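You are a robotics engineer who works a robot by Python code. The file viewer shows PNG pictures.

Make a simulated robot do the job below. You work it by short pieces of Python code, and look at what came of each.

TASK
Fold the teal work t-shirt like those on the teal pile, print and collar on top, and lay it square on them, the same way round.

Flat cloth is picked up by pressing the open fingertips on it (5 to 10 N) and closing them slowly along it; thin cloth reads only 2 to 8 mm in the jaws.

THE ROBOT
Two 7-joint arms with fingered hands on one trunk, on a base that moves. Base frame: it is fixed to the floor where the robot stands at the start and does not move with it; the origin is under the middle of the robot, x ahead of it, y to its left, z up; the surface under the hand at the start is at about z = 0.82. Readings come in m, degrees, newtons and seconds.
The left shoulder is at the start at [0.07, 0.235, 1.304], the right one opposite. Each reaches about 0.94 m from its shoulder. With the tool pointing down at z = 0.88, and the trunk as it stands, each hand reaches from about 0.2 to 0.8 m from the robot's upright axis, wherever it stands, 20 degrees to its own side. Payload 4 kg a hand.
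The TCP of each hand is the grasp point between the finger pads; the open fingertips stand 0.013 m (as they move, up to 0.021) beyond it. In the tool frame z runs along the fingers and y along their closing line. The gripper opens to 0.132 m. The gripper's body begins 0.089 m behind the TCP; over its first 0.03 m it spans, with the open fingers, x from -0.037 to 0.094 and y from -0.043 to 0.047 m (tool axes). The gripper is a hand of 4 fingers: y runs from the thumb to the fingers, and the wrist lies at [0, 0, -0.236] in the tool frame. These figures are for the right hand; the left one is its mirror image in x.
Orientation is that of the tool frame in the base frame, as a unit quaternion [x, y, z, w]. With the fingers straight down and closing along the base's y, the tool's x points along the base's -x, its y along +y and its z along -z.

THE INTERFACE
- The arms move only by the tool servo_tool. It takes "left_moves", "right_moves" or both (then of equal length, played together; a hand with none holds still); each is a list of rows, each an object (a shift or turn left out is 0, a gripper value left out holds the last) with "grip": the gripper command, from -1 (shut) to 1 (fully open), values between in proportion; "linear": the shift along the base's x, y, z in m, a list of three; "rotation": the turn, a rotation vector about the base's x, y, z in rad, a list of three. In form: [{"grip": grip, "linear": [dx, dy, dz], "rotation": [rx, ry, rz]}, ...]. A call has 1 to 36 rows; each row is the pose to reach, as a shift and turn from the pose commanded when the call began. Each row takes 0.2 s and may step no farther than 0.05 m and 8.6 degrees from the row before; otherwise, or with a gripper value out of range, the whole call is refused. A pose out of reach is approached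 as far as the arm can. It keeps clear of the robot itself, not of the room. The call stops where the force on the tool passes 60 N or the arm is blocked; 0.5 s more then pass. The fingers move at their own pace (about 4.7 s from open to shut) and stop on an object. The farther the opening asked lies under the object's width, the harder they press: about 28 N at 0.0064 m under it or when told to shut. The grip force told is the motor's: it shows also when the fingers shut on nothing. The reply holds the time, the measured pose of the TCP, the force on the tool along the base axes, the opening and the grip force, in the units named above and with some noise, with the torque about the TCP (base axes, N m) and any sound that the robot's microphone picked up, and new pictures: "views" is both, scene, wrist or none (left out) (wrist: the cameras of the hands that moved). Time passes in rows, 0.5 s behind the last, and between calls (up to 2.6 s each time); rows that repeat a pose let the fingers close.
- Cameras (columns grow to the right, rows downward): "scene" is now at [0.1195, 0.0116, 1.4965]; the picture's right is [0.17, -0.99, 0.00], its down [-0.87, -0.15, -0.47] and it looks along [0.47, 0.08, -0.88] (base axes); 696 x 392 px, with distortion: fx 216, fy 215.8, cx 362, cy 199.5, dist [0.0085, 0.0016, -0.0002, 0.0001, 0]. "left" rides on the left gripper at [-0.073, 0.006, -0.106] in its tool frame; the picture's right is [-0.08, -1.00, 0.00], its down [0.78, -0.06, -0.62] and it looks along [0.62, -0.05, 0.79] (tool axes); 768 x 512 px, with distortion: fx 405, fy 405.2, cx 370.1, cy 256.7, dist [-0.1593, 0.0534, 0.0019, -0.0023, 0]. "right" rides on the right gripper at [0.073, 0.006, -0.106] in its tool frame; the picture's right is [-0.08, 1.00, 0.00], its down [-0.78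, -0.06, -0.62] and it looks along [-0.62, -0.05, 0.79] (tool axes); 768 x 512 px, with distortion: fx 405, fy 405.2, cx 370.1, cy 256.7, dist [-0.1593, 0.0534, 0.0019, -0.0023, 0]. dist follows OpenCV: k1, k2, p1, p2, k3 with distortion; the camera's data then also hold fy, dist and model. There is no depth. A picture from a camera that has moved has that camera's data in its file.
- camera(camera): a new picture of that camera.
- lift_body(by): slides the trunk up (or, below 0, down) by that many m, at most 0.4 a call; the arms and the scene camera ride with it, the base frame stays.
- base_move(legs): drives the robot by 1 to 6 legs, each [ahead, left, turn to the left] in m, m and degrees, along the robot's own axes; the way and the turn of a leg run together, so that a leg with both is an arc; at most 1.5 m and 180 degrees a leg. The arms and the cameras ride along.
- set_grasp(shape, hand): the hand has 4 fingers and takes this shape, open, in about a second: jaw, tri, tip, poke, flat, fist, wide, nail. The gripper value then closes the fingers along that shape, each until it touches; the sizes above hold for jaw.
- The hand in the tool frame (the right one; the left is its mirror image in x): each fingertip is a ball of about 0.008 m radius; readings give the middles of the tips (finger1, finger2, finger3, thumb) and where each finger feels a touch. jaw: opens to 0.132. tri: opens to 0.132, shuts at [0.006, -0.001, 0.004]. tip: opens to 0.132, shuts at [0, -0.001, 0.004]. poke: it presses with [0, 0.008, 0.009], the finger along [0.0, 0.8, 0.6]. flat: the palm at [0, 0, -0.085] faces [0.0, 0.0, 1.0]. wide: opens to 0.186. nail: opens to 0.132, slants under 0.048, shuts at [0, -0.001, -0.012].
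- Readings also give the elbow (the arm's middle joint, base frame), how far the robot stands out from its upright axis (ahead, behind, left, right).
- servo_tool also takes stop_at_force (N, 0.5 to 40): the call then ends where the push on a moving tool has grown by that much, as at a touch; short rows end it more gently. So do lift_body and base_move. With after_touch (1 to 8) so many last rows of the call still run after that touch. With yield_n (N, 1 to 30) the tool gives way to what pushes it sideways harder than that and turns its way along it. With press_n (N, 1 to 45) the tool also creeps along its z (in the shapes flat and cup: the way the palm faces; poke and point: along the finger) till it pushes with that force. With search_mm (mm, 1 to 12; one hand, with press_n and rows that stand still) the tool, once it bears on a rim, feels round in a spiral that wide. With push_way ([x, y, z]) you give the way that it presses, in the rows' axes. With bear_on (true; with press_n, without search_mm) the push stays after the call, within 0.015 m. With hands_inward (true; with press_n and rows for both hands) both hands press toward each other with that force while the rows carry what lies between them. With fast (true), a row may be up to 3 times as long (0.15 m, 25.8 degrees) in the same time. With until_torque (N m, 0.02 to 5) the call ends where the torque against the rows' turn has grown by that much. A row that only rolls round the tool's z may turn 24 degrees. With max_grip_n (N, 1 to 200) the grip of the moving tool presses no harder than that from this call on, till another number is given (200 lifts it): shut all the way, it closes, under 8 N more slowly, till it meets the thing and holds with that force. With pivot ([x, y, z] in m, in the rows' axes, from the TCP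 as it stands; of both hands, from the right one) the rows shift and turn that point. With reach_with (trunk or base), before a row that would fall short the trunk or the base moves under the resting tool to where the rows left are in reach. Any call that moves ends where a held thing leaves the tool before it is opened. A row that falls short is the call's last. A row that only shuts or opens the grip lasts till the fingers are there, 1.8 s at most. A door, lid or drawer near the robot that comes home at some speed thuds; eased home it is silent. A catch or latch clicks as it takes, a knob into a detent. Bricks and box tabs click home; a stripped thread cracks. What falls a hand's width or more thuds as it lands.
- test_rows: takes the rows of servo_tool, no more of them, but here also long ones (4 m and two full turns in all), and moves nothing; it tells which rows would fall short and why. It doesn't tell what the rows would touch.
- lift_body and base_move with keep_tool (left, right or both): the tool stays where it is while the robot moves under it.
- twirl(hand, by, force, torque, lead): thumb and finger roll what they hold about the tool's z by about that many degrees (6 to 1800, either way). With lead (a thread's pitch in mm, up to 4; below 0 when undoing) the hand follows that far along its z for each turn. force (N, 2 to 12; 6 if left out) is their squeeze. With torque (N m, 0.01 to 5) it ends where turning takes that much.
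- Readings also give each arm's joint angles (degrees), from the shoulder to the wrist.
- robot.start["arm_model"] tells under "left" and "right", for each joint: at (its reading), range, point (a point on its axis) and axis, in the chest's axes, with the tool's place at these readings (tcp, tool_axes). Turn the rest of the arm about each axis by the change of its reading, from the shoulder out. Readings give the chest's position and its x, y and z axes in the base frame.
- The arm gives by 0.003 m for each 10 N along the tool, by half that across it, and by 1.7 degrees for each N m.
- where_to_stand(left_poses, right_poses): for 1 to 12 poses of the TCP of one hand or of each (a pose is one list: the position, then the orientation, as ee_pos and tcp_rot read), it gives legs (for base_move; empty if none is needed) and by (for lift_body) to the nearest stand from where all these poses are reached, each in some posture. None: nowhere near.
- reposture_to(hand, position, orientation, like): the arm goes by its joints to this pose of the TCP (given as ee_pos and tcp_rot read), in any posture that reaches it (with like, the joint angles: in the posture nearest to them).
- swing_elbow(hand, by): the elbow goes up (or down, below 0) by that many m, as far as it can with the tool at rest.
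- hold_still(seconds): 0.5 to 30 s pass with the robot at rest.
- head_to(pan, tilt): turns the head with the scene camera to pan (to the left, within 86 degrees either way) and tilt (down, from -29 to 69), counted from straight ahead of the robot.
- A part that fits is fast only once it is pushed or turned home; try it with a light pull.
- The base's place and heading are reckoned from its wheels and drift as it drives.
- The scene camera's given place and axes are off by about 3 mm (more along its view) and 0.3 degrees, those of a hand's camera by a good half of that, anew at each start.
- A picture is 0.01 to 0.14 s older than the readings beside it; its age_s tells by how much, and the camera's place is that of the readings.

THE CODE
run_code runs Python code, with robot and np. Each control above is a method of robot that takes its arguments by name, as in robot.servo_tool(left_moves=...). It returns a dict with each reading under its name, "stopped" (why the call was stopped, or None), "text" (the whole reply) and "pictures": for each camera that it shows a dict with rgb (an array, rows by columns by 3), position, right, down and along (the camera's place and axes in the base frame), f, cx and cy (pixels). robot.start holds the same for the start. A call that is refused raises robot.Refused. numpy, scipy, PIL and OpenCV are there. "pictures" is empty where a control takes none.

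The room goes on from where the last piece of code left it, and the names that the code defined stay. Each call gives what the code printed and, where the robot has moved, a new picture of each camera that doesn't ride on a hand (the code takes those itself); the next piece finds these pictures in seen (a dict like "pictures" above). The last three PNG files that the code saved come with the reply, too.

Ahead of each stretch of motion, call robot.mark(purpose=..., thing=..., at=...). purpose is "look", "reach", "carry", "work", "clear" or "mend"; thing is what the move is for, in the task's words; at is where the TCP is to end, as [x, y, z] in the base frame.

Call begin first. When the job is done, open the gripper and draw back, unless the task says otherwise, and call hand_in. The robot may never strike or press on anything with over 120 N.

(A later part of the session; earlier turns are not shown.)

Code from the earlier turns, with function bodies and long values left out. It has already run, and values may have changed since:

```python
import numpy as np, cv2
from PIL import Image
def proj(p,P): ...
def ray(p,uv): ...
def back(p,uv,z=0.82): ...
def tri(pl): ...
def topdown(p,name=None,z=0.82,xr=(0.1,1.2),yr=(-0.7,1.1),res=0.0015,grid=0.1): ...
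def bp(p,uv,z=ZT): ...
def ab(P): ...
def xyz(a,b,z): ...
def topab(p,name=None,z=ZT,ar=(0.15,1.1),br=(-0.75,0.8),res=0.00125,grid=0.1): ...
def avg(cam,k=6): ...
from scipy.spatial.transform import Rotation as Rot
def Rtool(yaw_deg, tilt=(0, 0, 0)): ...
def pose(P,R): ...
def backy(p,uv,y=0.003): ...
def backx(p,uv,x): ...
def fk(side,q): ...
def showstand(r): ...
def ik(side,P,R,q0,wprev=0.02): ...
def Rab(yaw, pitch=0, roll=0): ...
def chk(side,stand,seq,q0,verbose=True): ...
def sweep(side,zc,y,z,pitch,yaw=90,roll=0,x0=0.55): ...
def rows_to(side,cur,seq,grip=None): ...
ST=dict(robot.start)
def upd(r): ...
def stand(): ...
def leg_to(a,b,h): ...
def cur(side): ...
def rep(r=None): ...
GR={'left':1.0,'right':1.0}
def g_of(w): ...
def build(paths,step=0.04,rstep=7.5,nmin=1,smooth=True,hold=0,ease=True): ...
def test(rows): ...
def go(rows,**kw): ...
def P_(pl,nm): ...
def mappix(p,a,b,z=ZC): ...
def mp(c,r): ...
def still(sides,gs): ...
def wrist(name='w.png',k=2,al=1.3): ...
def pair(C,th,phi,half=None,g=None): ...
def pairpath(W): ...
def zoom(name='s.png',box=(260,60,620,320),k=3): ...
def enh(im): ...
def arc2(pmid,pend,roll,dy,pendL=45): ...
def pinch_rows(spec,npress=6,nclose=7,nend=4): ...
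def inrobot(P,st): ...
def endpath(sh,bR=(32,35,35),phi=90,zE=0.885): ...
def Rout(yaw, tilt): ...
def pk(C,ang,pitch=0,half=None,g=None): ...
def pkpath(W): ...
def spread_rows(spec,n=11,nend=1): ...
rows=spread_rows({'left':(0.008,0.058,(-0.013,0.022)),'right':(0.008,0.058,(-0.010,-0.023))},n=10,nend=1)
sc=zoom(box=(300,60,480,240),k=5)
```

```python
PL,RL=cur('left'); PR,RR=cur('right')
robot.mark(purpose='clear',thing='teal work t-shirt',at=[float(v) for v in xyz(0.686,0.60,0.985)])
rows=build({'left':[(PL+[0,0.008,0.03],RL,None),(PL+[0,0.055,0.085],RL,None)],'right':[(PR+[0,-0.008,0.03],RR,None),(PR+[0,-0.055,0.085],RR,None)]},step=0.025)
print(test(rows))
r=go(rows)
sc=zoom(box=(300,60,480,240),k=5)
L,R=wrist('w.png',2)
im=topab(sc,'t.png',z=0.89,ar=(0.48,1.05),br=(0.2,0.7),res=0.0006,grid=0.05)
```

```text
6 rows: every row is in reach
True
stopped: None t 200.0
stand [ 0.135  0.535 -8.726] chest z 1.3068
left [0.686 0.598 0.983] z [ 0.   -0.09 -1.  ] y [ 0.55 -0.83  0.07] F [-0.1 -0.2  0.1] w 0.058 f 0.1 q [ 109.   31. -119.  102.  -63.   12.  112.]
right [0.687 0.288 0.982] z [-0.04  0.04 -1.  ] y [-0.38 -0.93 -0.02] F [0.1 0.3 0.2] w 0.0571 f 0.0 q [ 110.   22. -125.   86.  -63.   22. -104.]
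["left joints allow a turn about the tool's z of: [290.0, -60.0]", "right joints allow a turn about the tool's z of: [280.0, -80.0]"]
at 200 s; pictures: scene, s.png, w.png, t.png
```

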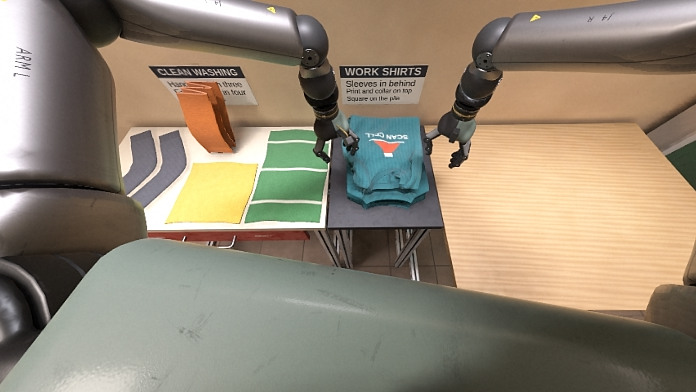

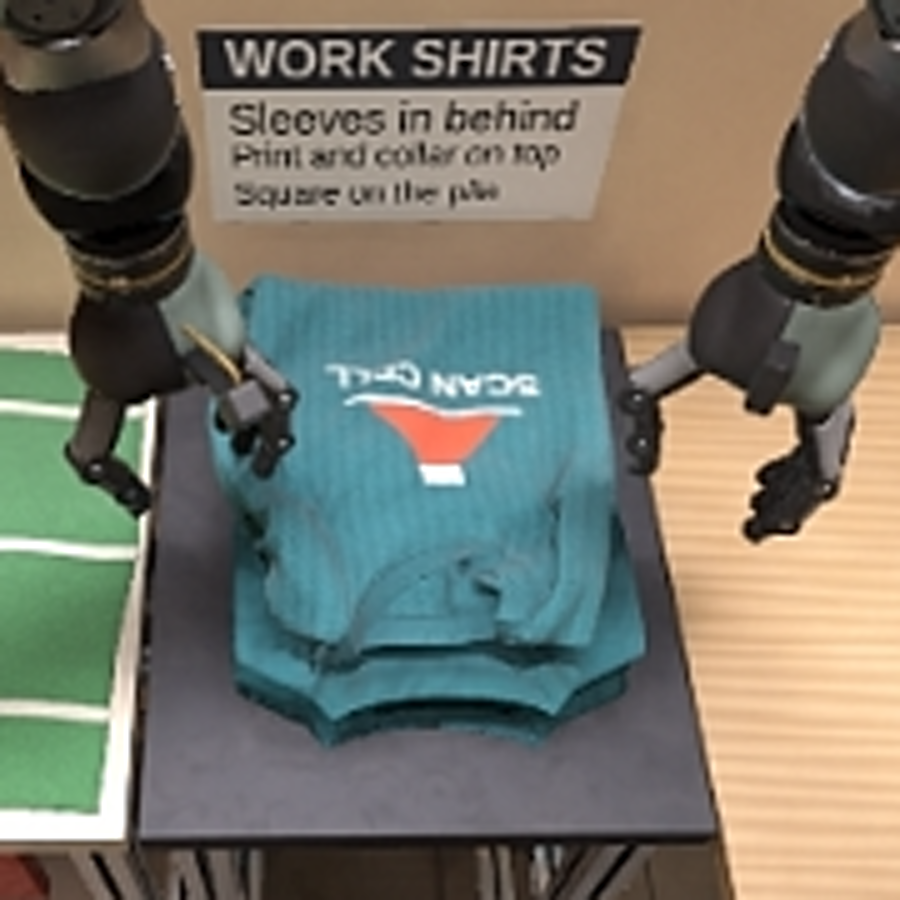

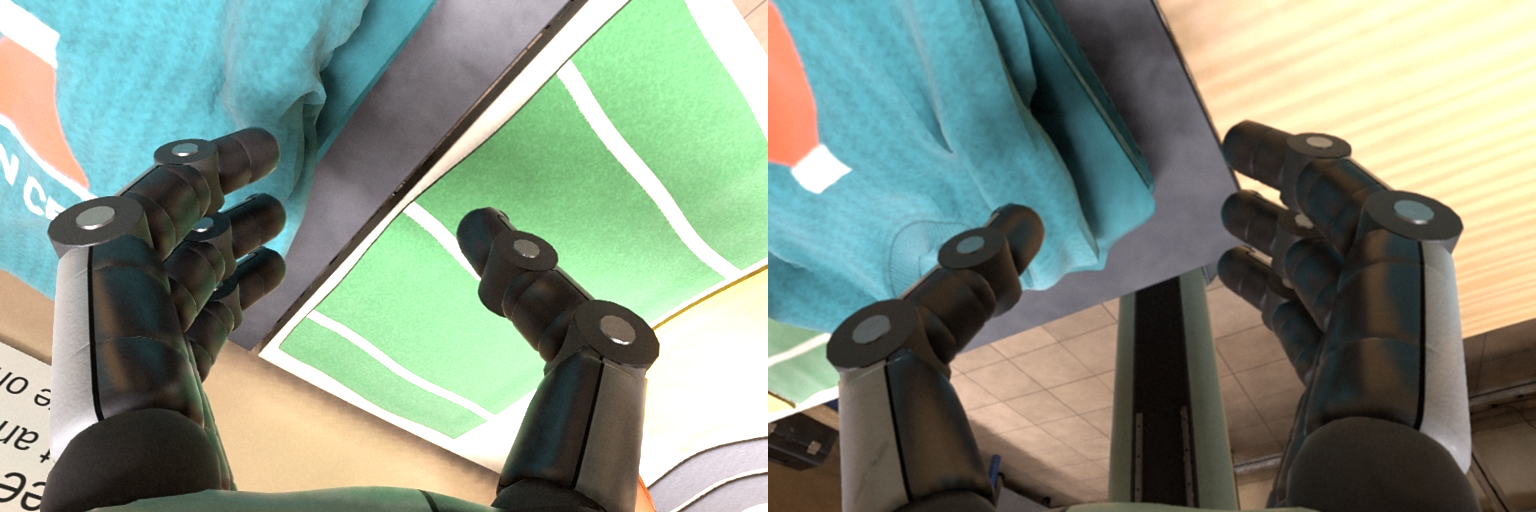

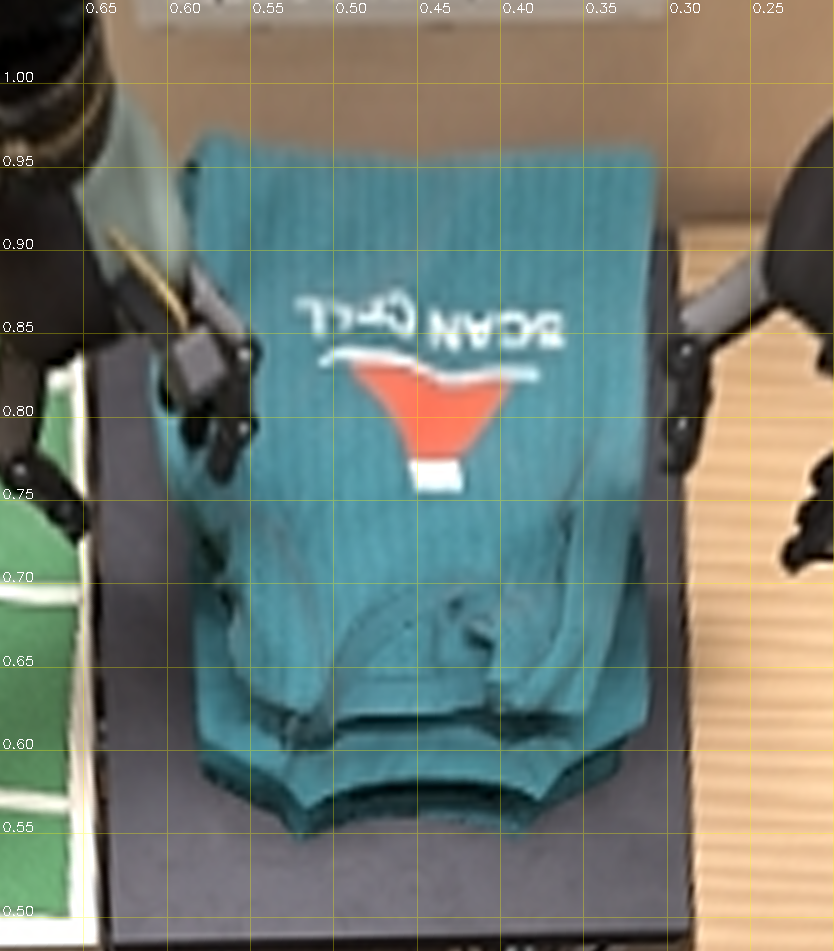

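```python
S=avg('scene',10); L=avg('left',5); R=avg('right',5)
a=enh(topab(S,None,z=0.895,ar=(0.53,0.82),br=(0.27,0.64),res=0.0004,grid=0.05))
Image.fromarray(a).save('t.png')
Image.fromarray(cv2.resize(enh(L['rgb'][0:330,0:480]),None,fx=2.5,fy=2.5,interpolation=cv2.INTER_CUBIC)).save('l.png')
Image.fromarray(cv2.resize(enh(R['rgb'][0:400,0:480]),None,fx=2.5,fy=2.5,interpolation=cv2.INTER_CUBIC)).save('r.png')
for p in (S,L,R): print(ab(p['position']).round(3),ab(p['along']).round(2))
```

```text
[0.253 0.526 1.499] [ 0.47  0.01 -0.88]
[0.629 0.563 1.093] [ 0.49  0.31 -0.81]
[0.756 0.252 1.085] [-0.58  0.3  -0.76]
at 200 s; pictures: t.png, l.png, r.png
```

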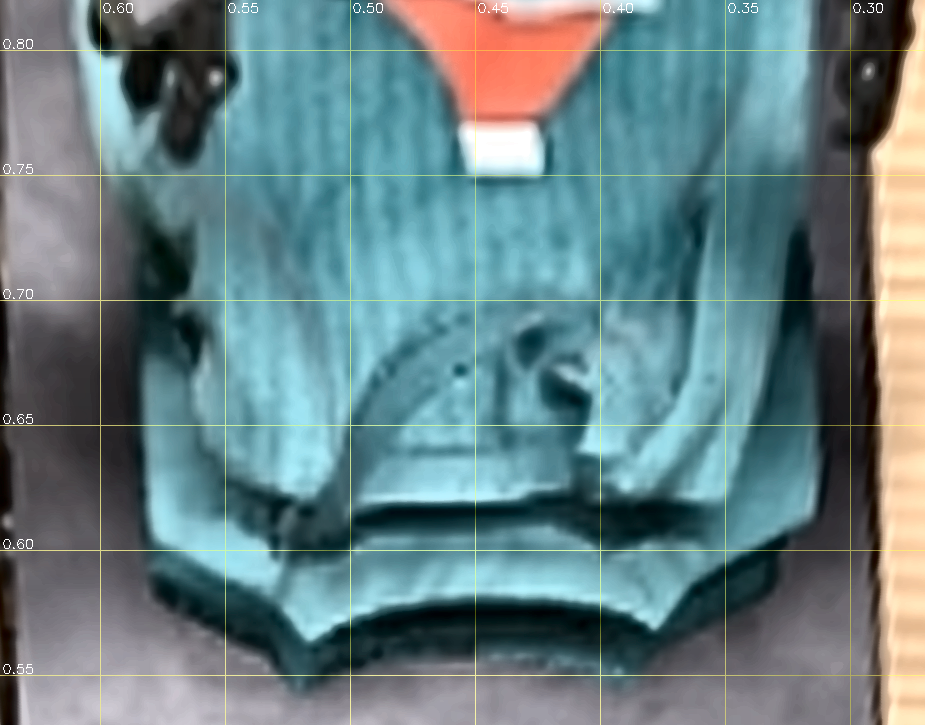

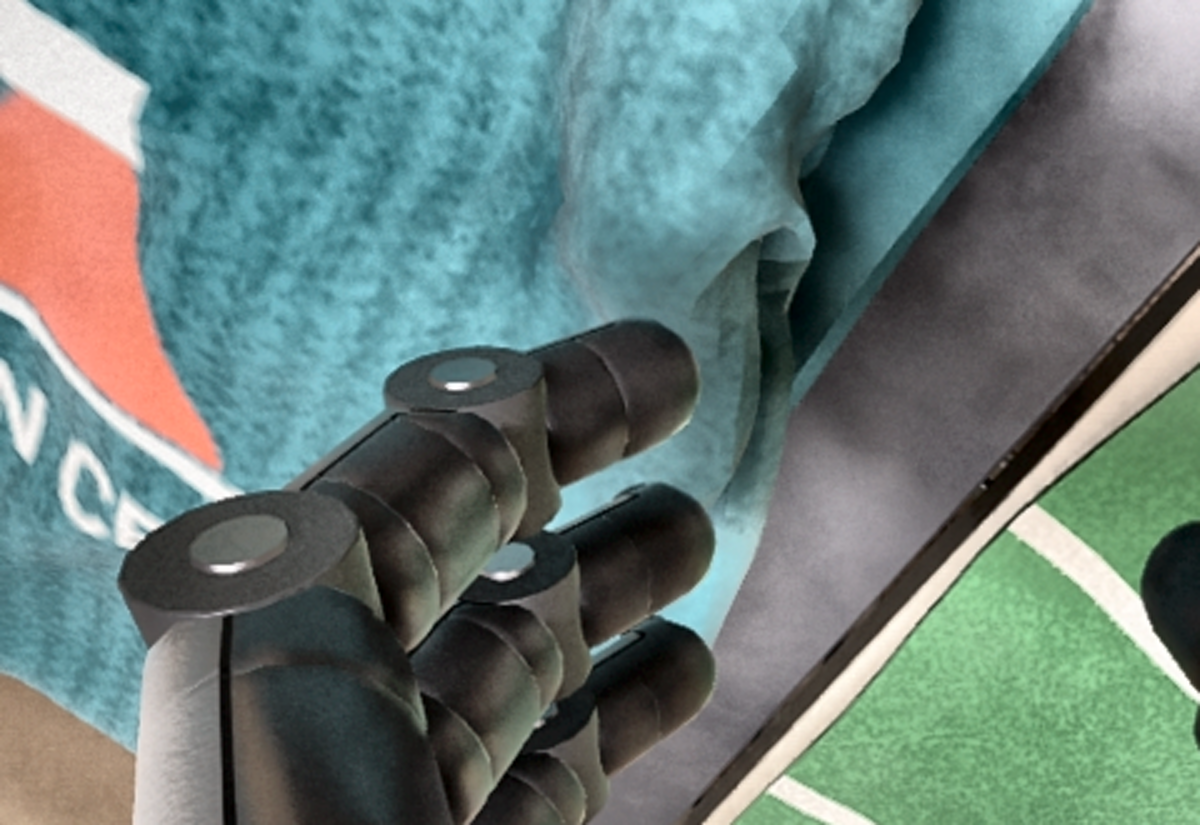

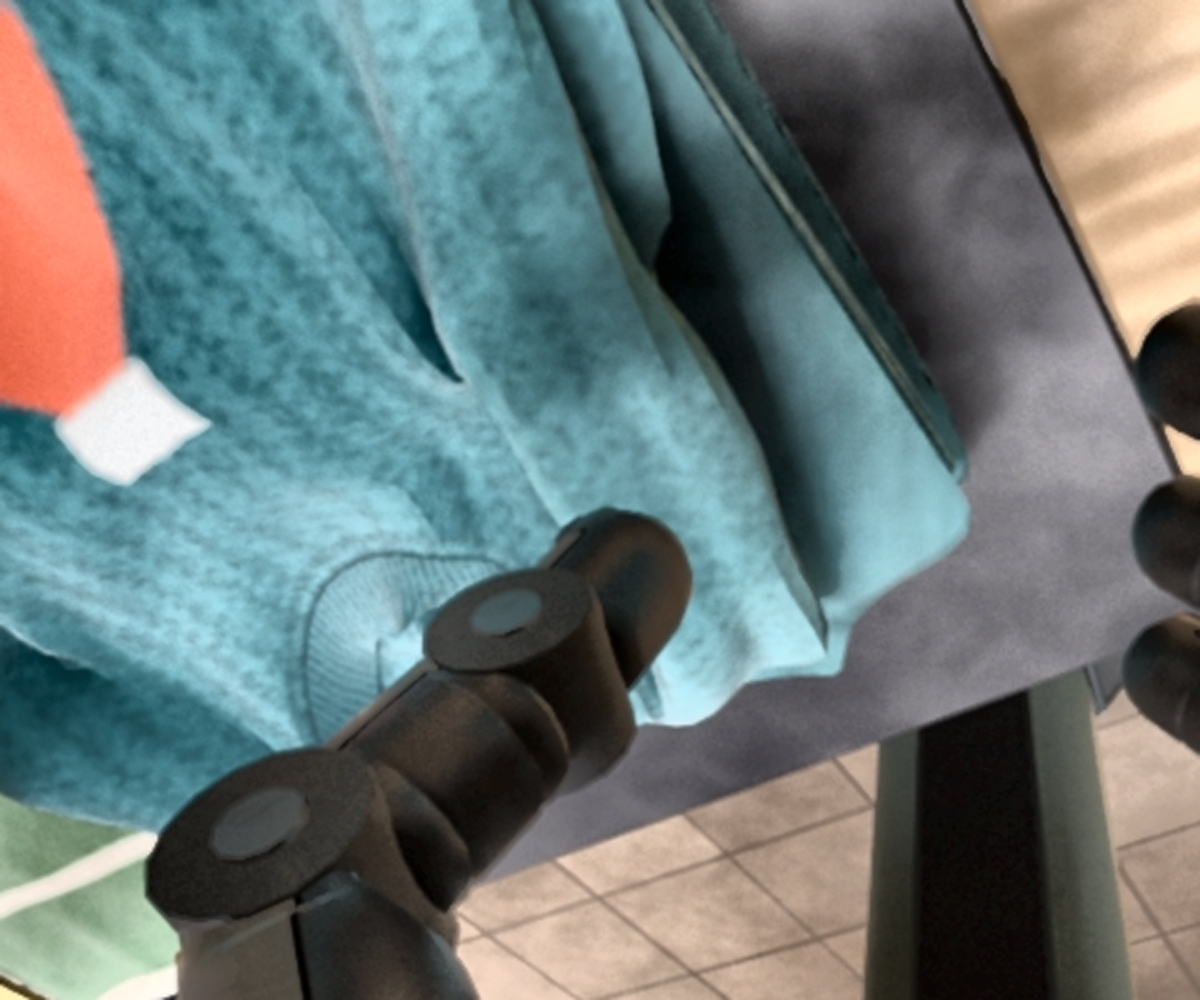

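```python
def muv(S,px,py,z=0.895,ar1=0.82,br1=0.64,res=0.0004):
    return proj(S,np.array(xyz(ar1-py*res,br1-px*res,z))[None])[0]
k=2.5
P_([(S,muv(S,727,500)),(R,(826/k,648/k))],'R shoulder corner')
P_([(S,muv(S,543,123)),(R,(135/k,358/k))],'sq far right')
P_([(S,muv(S,545,177)),(R,(210/k,425/k)),(L,(148/k,88/k))],'sq near right?')
P_([(S,muv(S,545,177)),(R,(210/k,425/k))],'sq near right')
P_([(S,muv(S,467,177)),(R,(128/k,485/k))],'sq near left')
P_([(S,muv(S,467,177)),(L,(148/k,88/k))],'sq near left L')
P_([(S,muv(S,460,123)),(L,(140/k,170/k))],'sq far left L')
P_([(S,muv(S,818,520)),(R,(968/k,520/k))],'pile right shoulder')
P_([(S,muv(S,700,245)),(R,(462/k,380/k))],'pleat')
P_([(S,muv(S,180,312)),(L,(815/k,240/k))],'left hook')
P_([(S,muv(S,640,490)),(R,(660/k,722/k))],'right collar bit')
Image.fromarray(np.hstack([enh(topab(p,None,z=0.905,ar=(0.55,0.85),br=(0.27,0.64),res=0.0005,grid=0.05)) for p in (S,R)])).save('t.png')
Image.fromarray(np.hstack([enh(topab(p,None,z=0.905,ar=(0.6,1.0),br=(0.33,0.68),res=0.0005,grid=0.05)) for p in (S,L)])).save('t2.png')
```

```text
R shoulder corner [0.62  0.35  0.896] [array([-0.2, -0.1]), array([1.4, 0. ])]
sq far right [0.758 0.427 0.913] [array([-0.2, -0.5]), array([4.5, 0.5])]
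sq near right? [0.741 0.433 0.902] [array([-2.8,  0.6]), array([ 4.4, -4.7]), array([-22.8,  -8.2])]
sq near right [0.739 0.426 0.911] [array([-0.4, -0.7]), array([5.9, 0.4])]
sq near left [0.739 0.456 0.911] [array([-0.3, -0.7]), array([5.4, 0.3])]
sq near left L [0.726 0.457 0.923] [array([-0. ,  0.1]), array([-0.7,  0.4])]
sq far left L [0.74  0.461 0.928] [array([-0.2,  0.7]), array([-4.7,  3. ])]
pile right shoulder [0.625 0.307 0.874] [array([-0.5, -0.2]), array([3. , 0.1])]
pleat [0.717 0.368 0.909] [array([-1.3, -1.5]), array([14.5,  1.3])]
left hook [0.68  0.565 0.916] [array([ 0.4, -0.1]), array([2.6, 1.4])]
right collar bit [0.622 0.391 0.906] [array([-1.5, -1.2]), array([9.8, 0.2])]
at 200 s; pictures: t.png, t2.png
```

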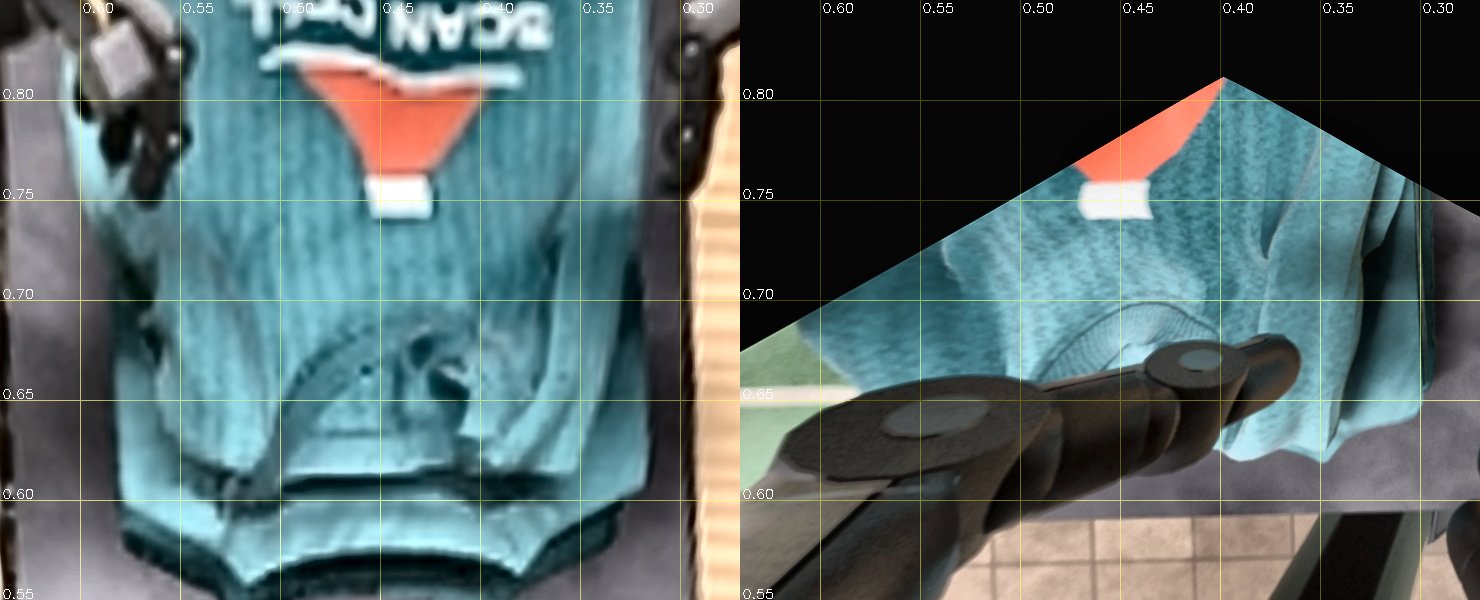

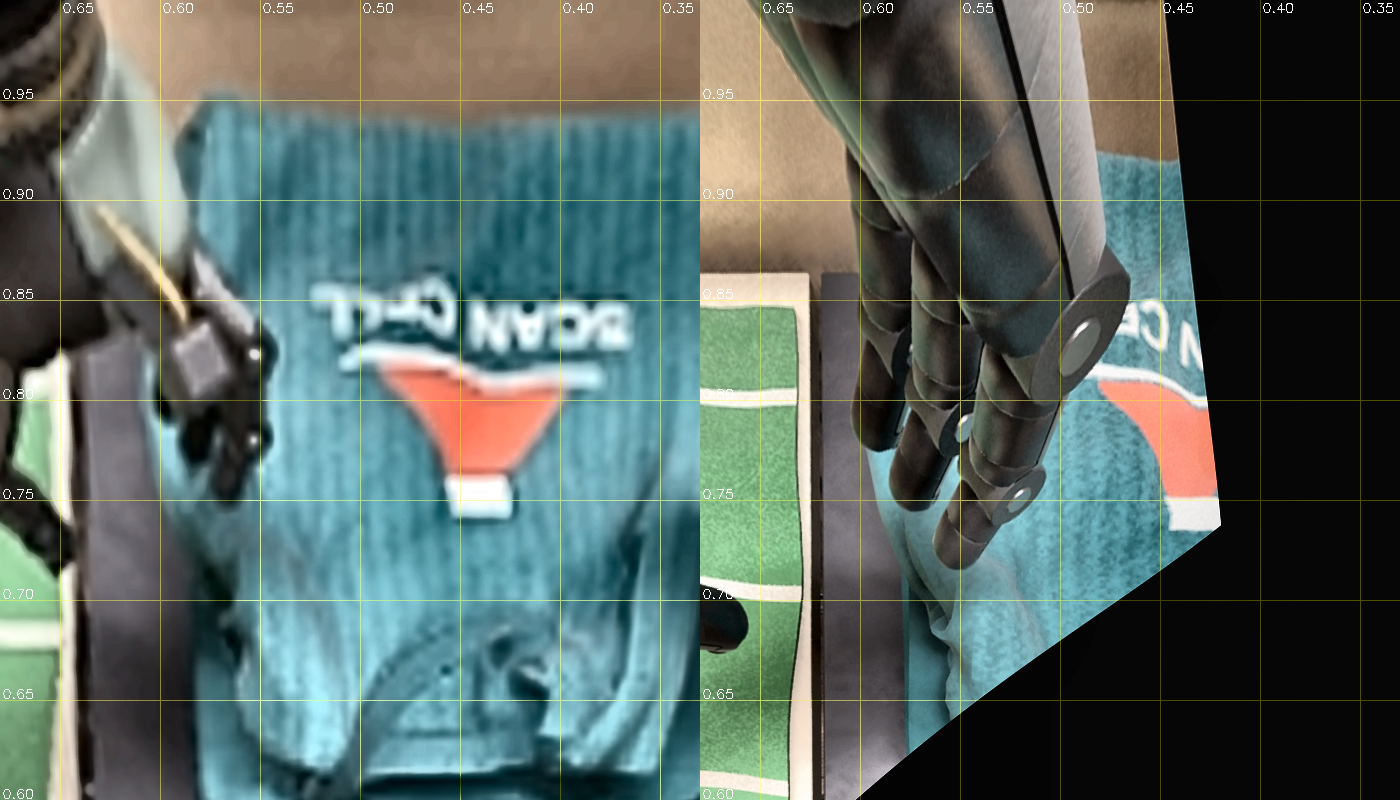

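```python
PL,RL=cur('left'); PR,RR=cur('right')
print(ST['left_fingertips'],ST['right_fingertips'])
RL2=Rot.from_euler('z',-28,degrees=True)*RL
fl=np.array(ST['left_fingertips']); fr=np.array(ST['right_fingertips'])
tl=np.array([0.670,0.548,0.902])-RL2.apply(fl[:3].mean(0))
tr=np.array([0.668,0.356,0.902])-RR.apply(fr[3])
print(tl,tr,[(tl+RL2.apply(f)).round(3) for f in fl],[(tr+RR.apply(f)).round(3) for f in fr])
rows=build({'left':[(tl+[0,0,0.035],RL2,None),(tl,RL2,None)],'right':[(tr+[0,0,0.035],RR,None),(tr,RR,None)]},step=0.022)
if test(rows):
    robot.mark(purpose='reach',thing='teal work t-shirt',at=[float(v) for v in xyz(*tl)])
    r=go(rows)
    sc=zoom(box=(300,60,480,240),k=5)
    L,R=wrist('w.png',2)
```

```text
[[-0.0233, 0.037, 0.0046], [0.0001, 0.0367, 0.0047], [0.0227, 0.038, 0.0061], [0.0004, -0.0376, 0.0031]] [[0.0231, 0.0366, 0.0061], [0.0005, 0.037, 0.0049], [-0.0234, 0.0362, 0.0048], [-0.0008, -0.0384, 0.0029]]
[0.66691008 0.58538523 0.9043445 ] [0.6543227  0.32005532 0.90412642] [array([0.647, 0.546, 0.904]), array([0.67 , 0.549, 0.902]), array([0.693, 0.549, 0.9  ]), array([0.664, 0.623, 0.898])] [array([0.662, 0.278, 0.896]), array([0.641, 0.286, 0.899]), array([0.619, 0.296, 0.9  ]), array([0.668, 0.356, 0.902])]
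7 rows: every row is in reach
stopped: None t 202.6
stand [ 0.135  0.535 -8.726] chest z 1.3056
left [0.667 0.585 0.904] z [-0.03 -0.08 -1.  ] y [ 0.1  -0.99  0.07] F [-0.4 -0.4  1.1] w 0.0577 f 0.0 q [ 102.   26. -125.   99.  -55.    9.   86.]
right [0.654 0.321 0.904] z [-0.04  0.04 -1.  ] y [-0.38 -0.92 -0.02] F [-0.8 -0.1  1.6] w 0.0571 f 0.1 q [ 102.   21. -125.   90.  -58.   13.  -98.]
["left joints allow a turn about the tool's z of: [260.0, -90.0]", "right joints allow a turn about the tool's z of: [280.0, -80.0]"]
at 203 s; pictures: scene, s.png, w.png
```

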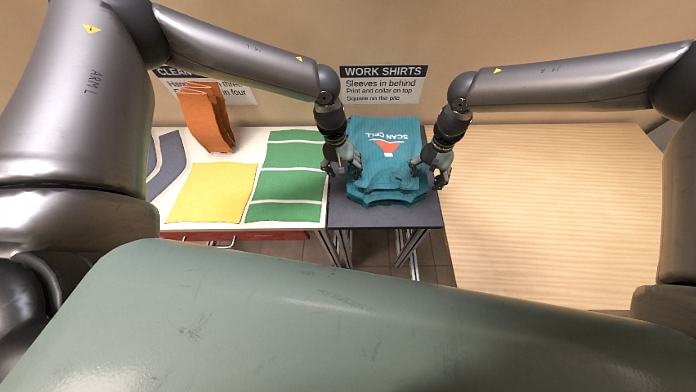

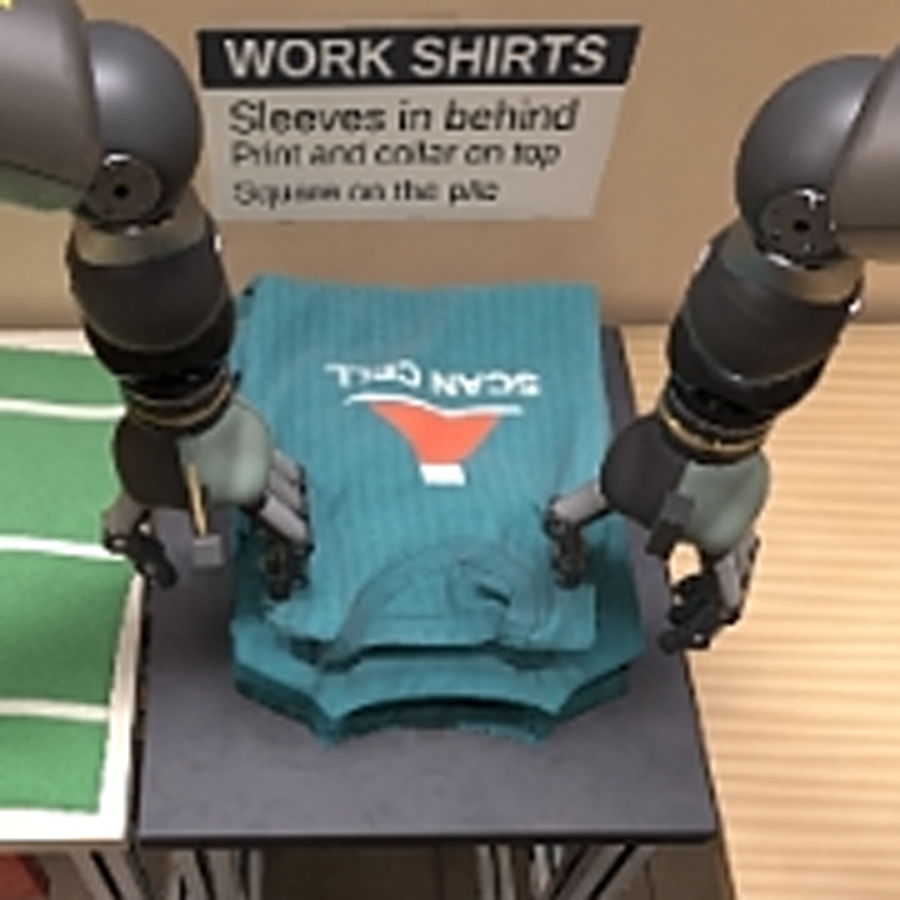

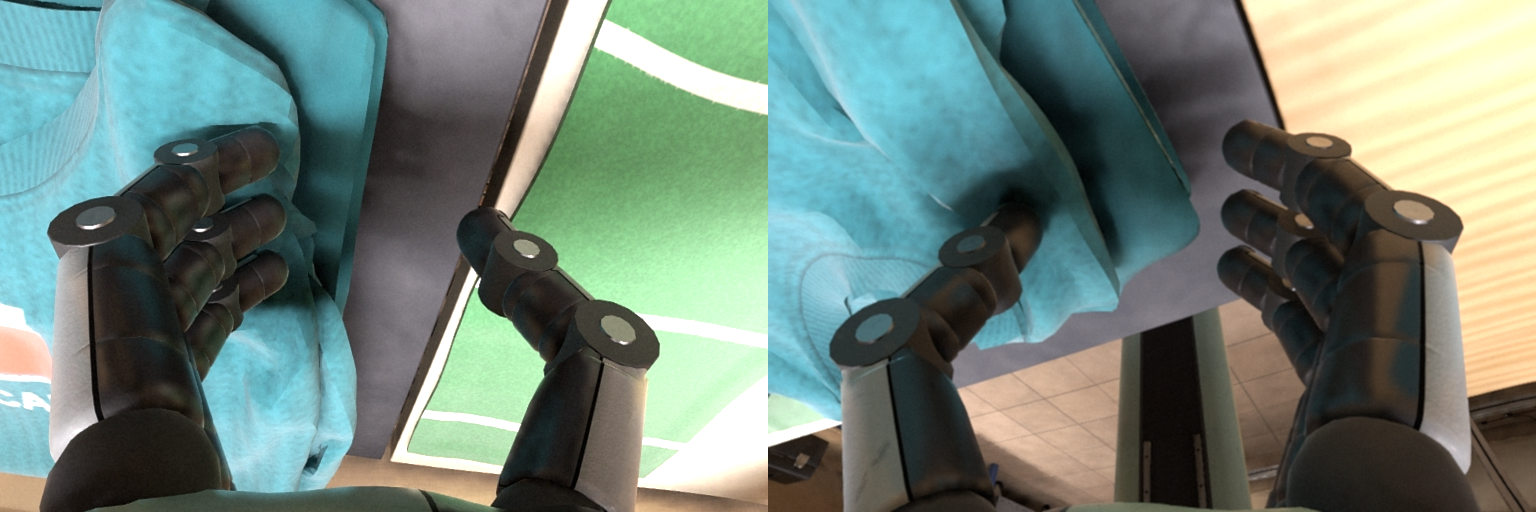

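```python
def drag_rows(spec,npress=2,n=7,nend=1):
    out={}
    for s,sh in spec.items():
        rows=[{'grip':GR[s],'linear':[0,0,0],'rotation':[0,0,0]}]*npress
        for i in range(1,n+1):
            f=i/n
            rows.append({'grip':GR[s],'linear':[float(v) for v in xyz(sh[0]*f,sh[1]*f,0)],'rotation':[0,0,0]})
        out[s+'_moves']=rows+[rows[-1]]*nend
    return out
robot.mark(purpose='work',thing='teal work t-shirt',at=[float(v) for v in xyz(0.660,0.611,0.897)])
r=go(drag_rows({'left':(-0.007,0.026),'right':(-0.009,-0.033)},npress=3,n=7,nend=0),press_n=4.5)
sc=zoom(box=(300,60,480,240),k=5)
L,R=wrist('w.png',2)
im=topab(sc,'t.png',z=0.9,ar=(0.48,1.05),br=(0.2,0.7),res=0.0006,grid=0.05)
```

```text
stopped: None t 205.1
stand [ 0.135  0.535 -8.726] chest z 1.3056
left [0.661 0.611 0.895] z [-0.04 -0.08 -1.  ] y [ 0.1  -0.99  0.07] F [-0.2  0.1  0.1] w 0.0577 f 0.1 q [ 102.   30. -126.  102.  -55.    7.   84.]
right [0.646 0.289 0.898] z [-0.03  0.04 -1.  ] y [-0.38 -0.93 -0.02] F [0.5 1.2 2. ] w 0.0568 f 0.1 q [ 102.   26. -126.   92.  -58.   12. -100.]
["left joints allow a turn about the tool's z of: [260.0, -90.0]", "right joints allow a turn about the tool's z of: [280.0, -80.0]"]
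at 205 s; pictures: scene, s.png, w.png, t.png
```

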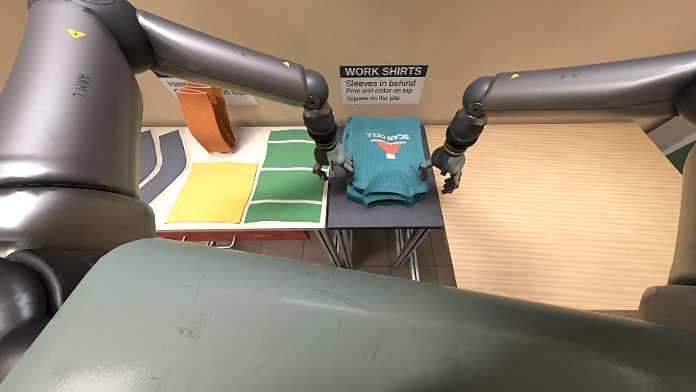

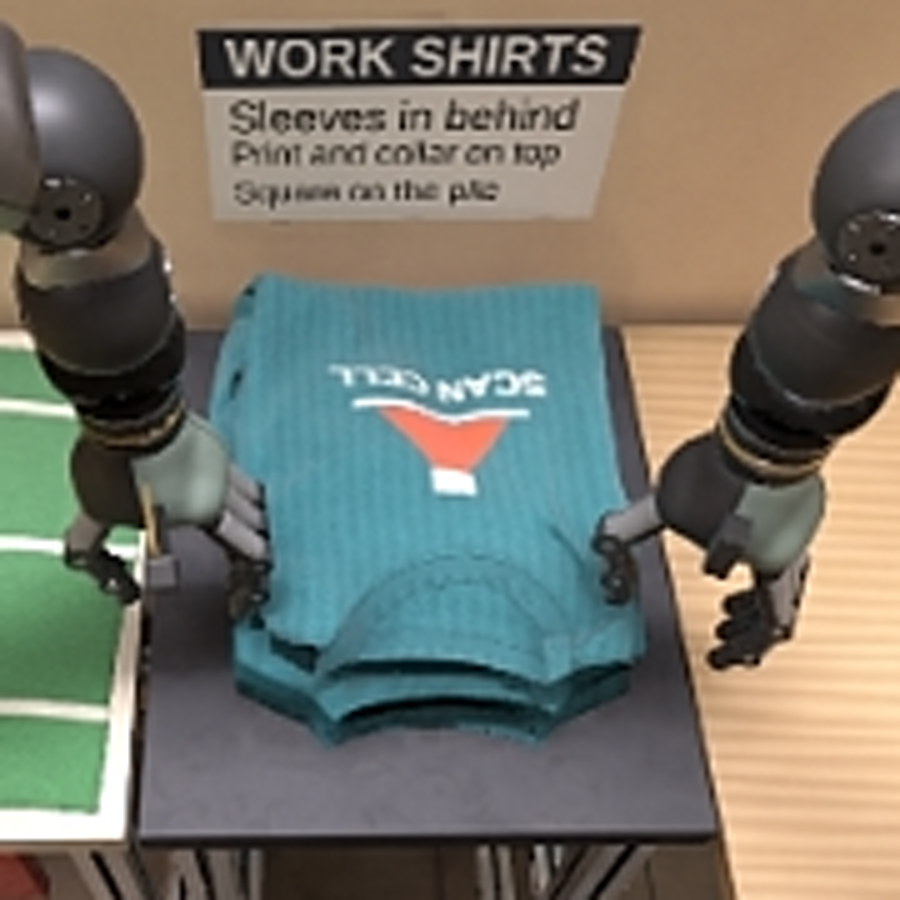

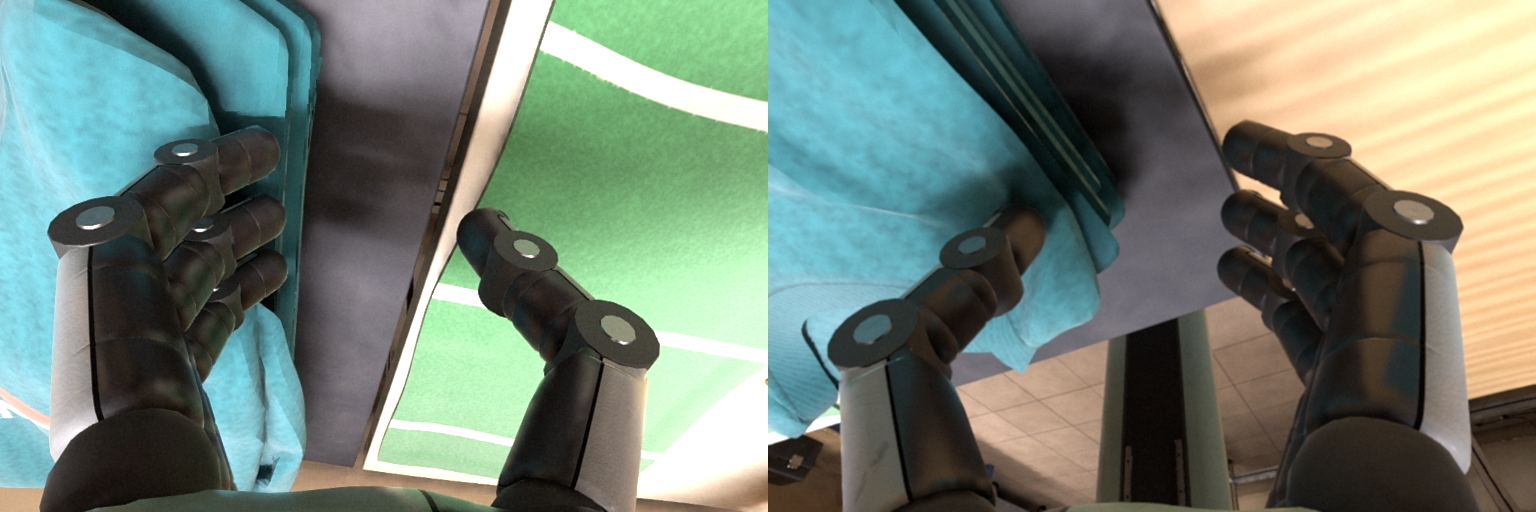

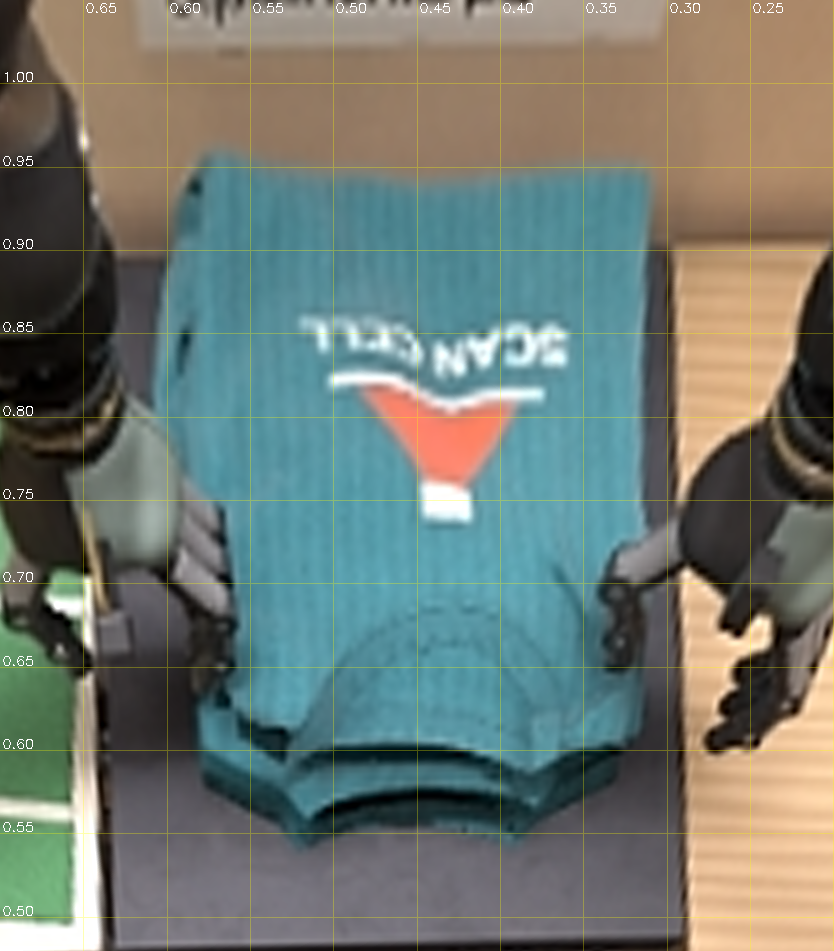

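```python
S=avg('scene',10); L=avg('left',5); R=avg('right',5)
a=enh(topab(S,None,z=0.9,ar=(0.53,1.0),br=(0.27,0.66),res=0.0005,grid=0.05))
Image.fromarray(a).save('t.png')
Image.fromarray(cv2.resize(enh(L['rgb'][0:512,0:420]),None,fx=2.2,fy=2.2,interpolation=cv2.INTER_CUBIC)).save('l.png')
Image.fromarray(enh(topab(L,None,z=0.9,ar=(0.55,1.0),br=(0.42,0.66),res=0.0004,grid=0.05))).save('t2.png')
print(ab(L['position']))
```

```text
[0.59314948 0.60694486 1.0042    ]
at 205 s; pictures: t.png, l.png, t2.png
```

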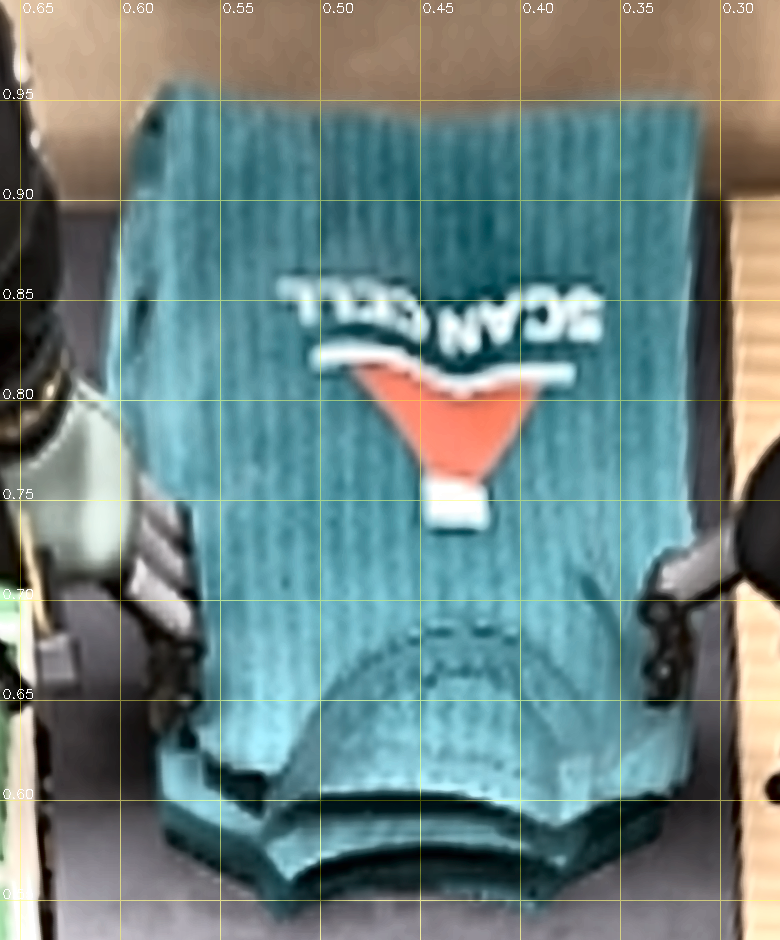

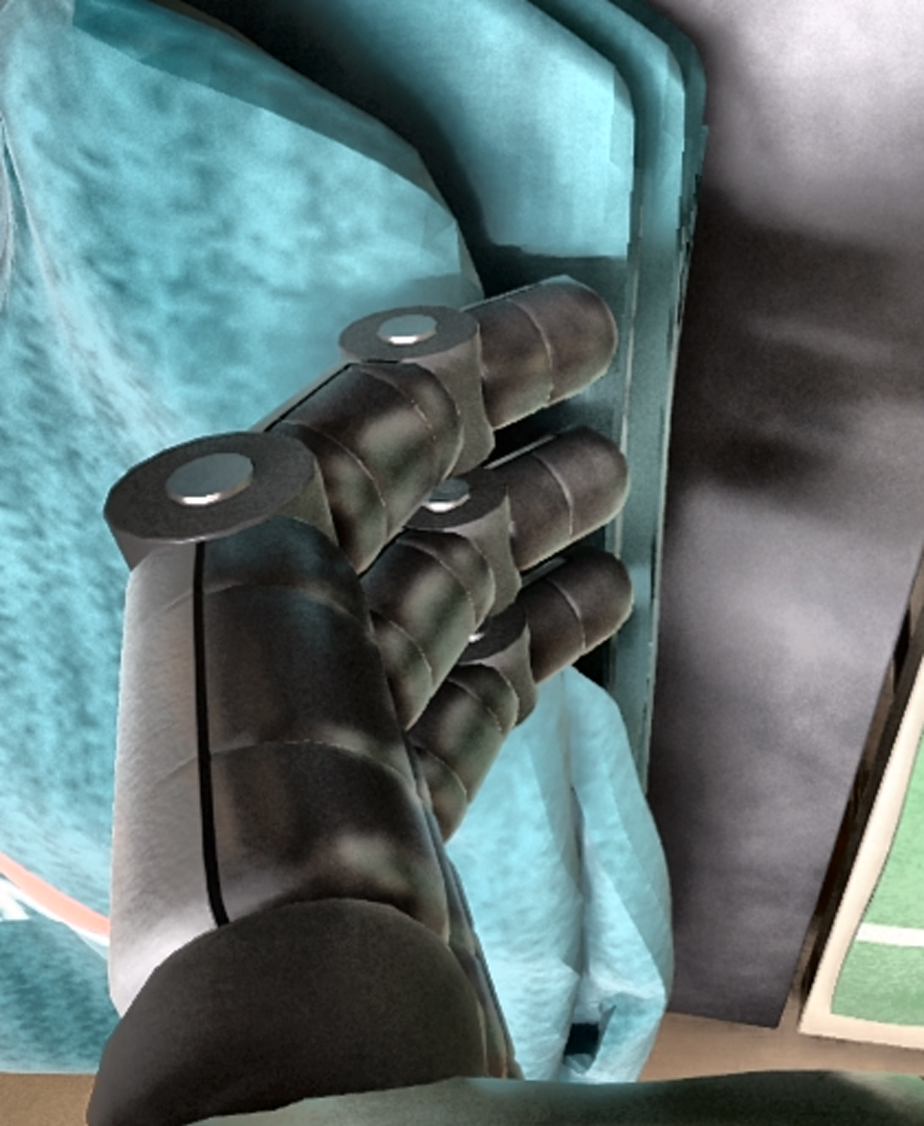

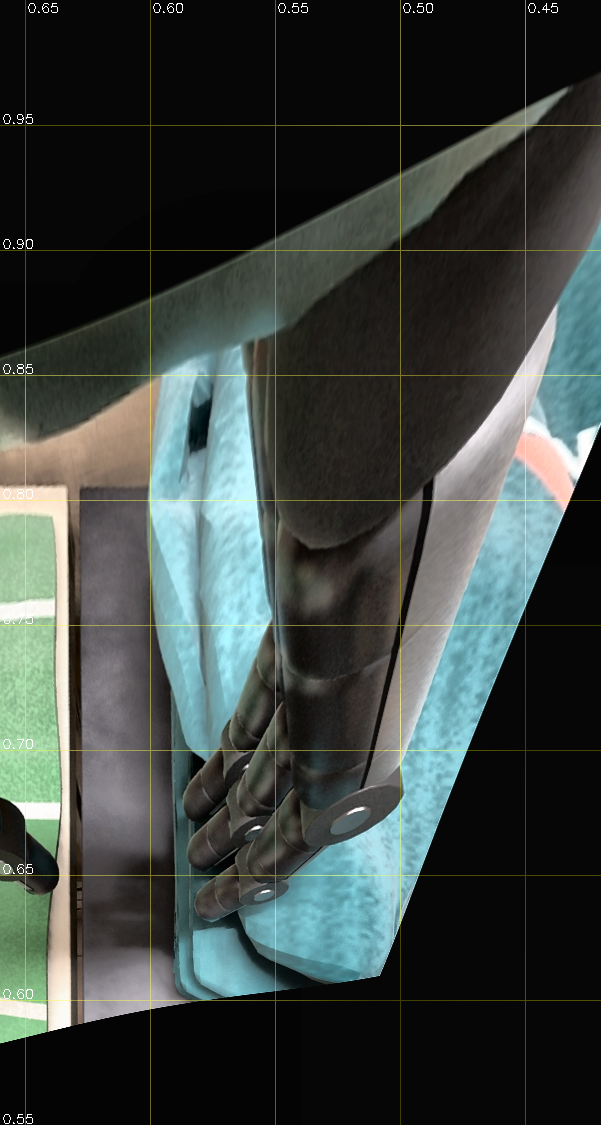

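```python
PL,RL=cur('left')
robot.mark(purpose='clear',thing='teal work t-shirt',at=[float(v) for v in xyz(*(PL+[-0.02,0.045,0.06]))])
rows=build({'left':[(PL+[-0.003,0.015,0.025],RL,None),(PL+[-0.02,0.045,0.06],RL,None)]},step=0.025)
if test(rows):
    r=go(rows)
S=avg('scene',10); L=avg('left',5)
a=enh(topab(S,None,z=0.9,ar=(0.53,1.0),br=(0.27,0.66),res=0.0005,grid=0.05))
Image.fromarray(a).save('t.png')
Image.fromarray(cv2.resize(enh(L['rgb'][0:512,0:420]),None,fx=2.2,fy=2.2,interpolation=cv2.INTER_CUBIC)).save('l.png')
Image.fromarray(enh(topab(L,None,z=0.9,ar=(0.55,1.0),br=(0.42,0.66),res=0.0004,grid=0.05))).save('t2.png')
print(ab(L['position']))
```

```text
5 rows: every row is in reach
stopped: None t 207.6
stand [ 0.135  0.535 -8.726] chest z 1.307
left [0.641 0.656 0.956] z [-0.03 -0.08 -1.  ] y [ 0.1  -0.99  0.07] F [-0.1 -0.4  0.2] w 0.0577 f 0.0 q [ 111.   40. -126.  112.  -60.    9.   84.]
right [0.646 0.288 0.898] z [-0.04  0.03 -1.  ] y [-0.38 -0.92 -0.02] F [-0.   0.1  1.7] w 0.0574 f 0.1 q [ 102.   25. -126.   92.  -57.   12. -100.]
["left joints allow a turn about the tool's z of: [260.0, -90.0]"]
[0.57278659 0.65166177 1.0655    ]
at 208 s; pictures: scene, t.png, l.png, t2.png
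```

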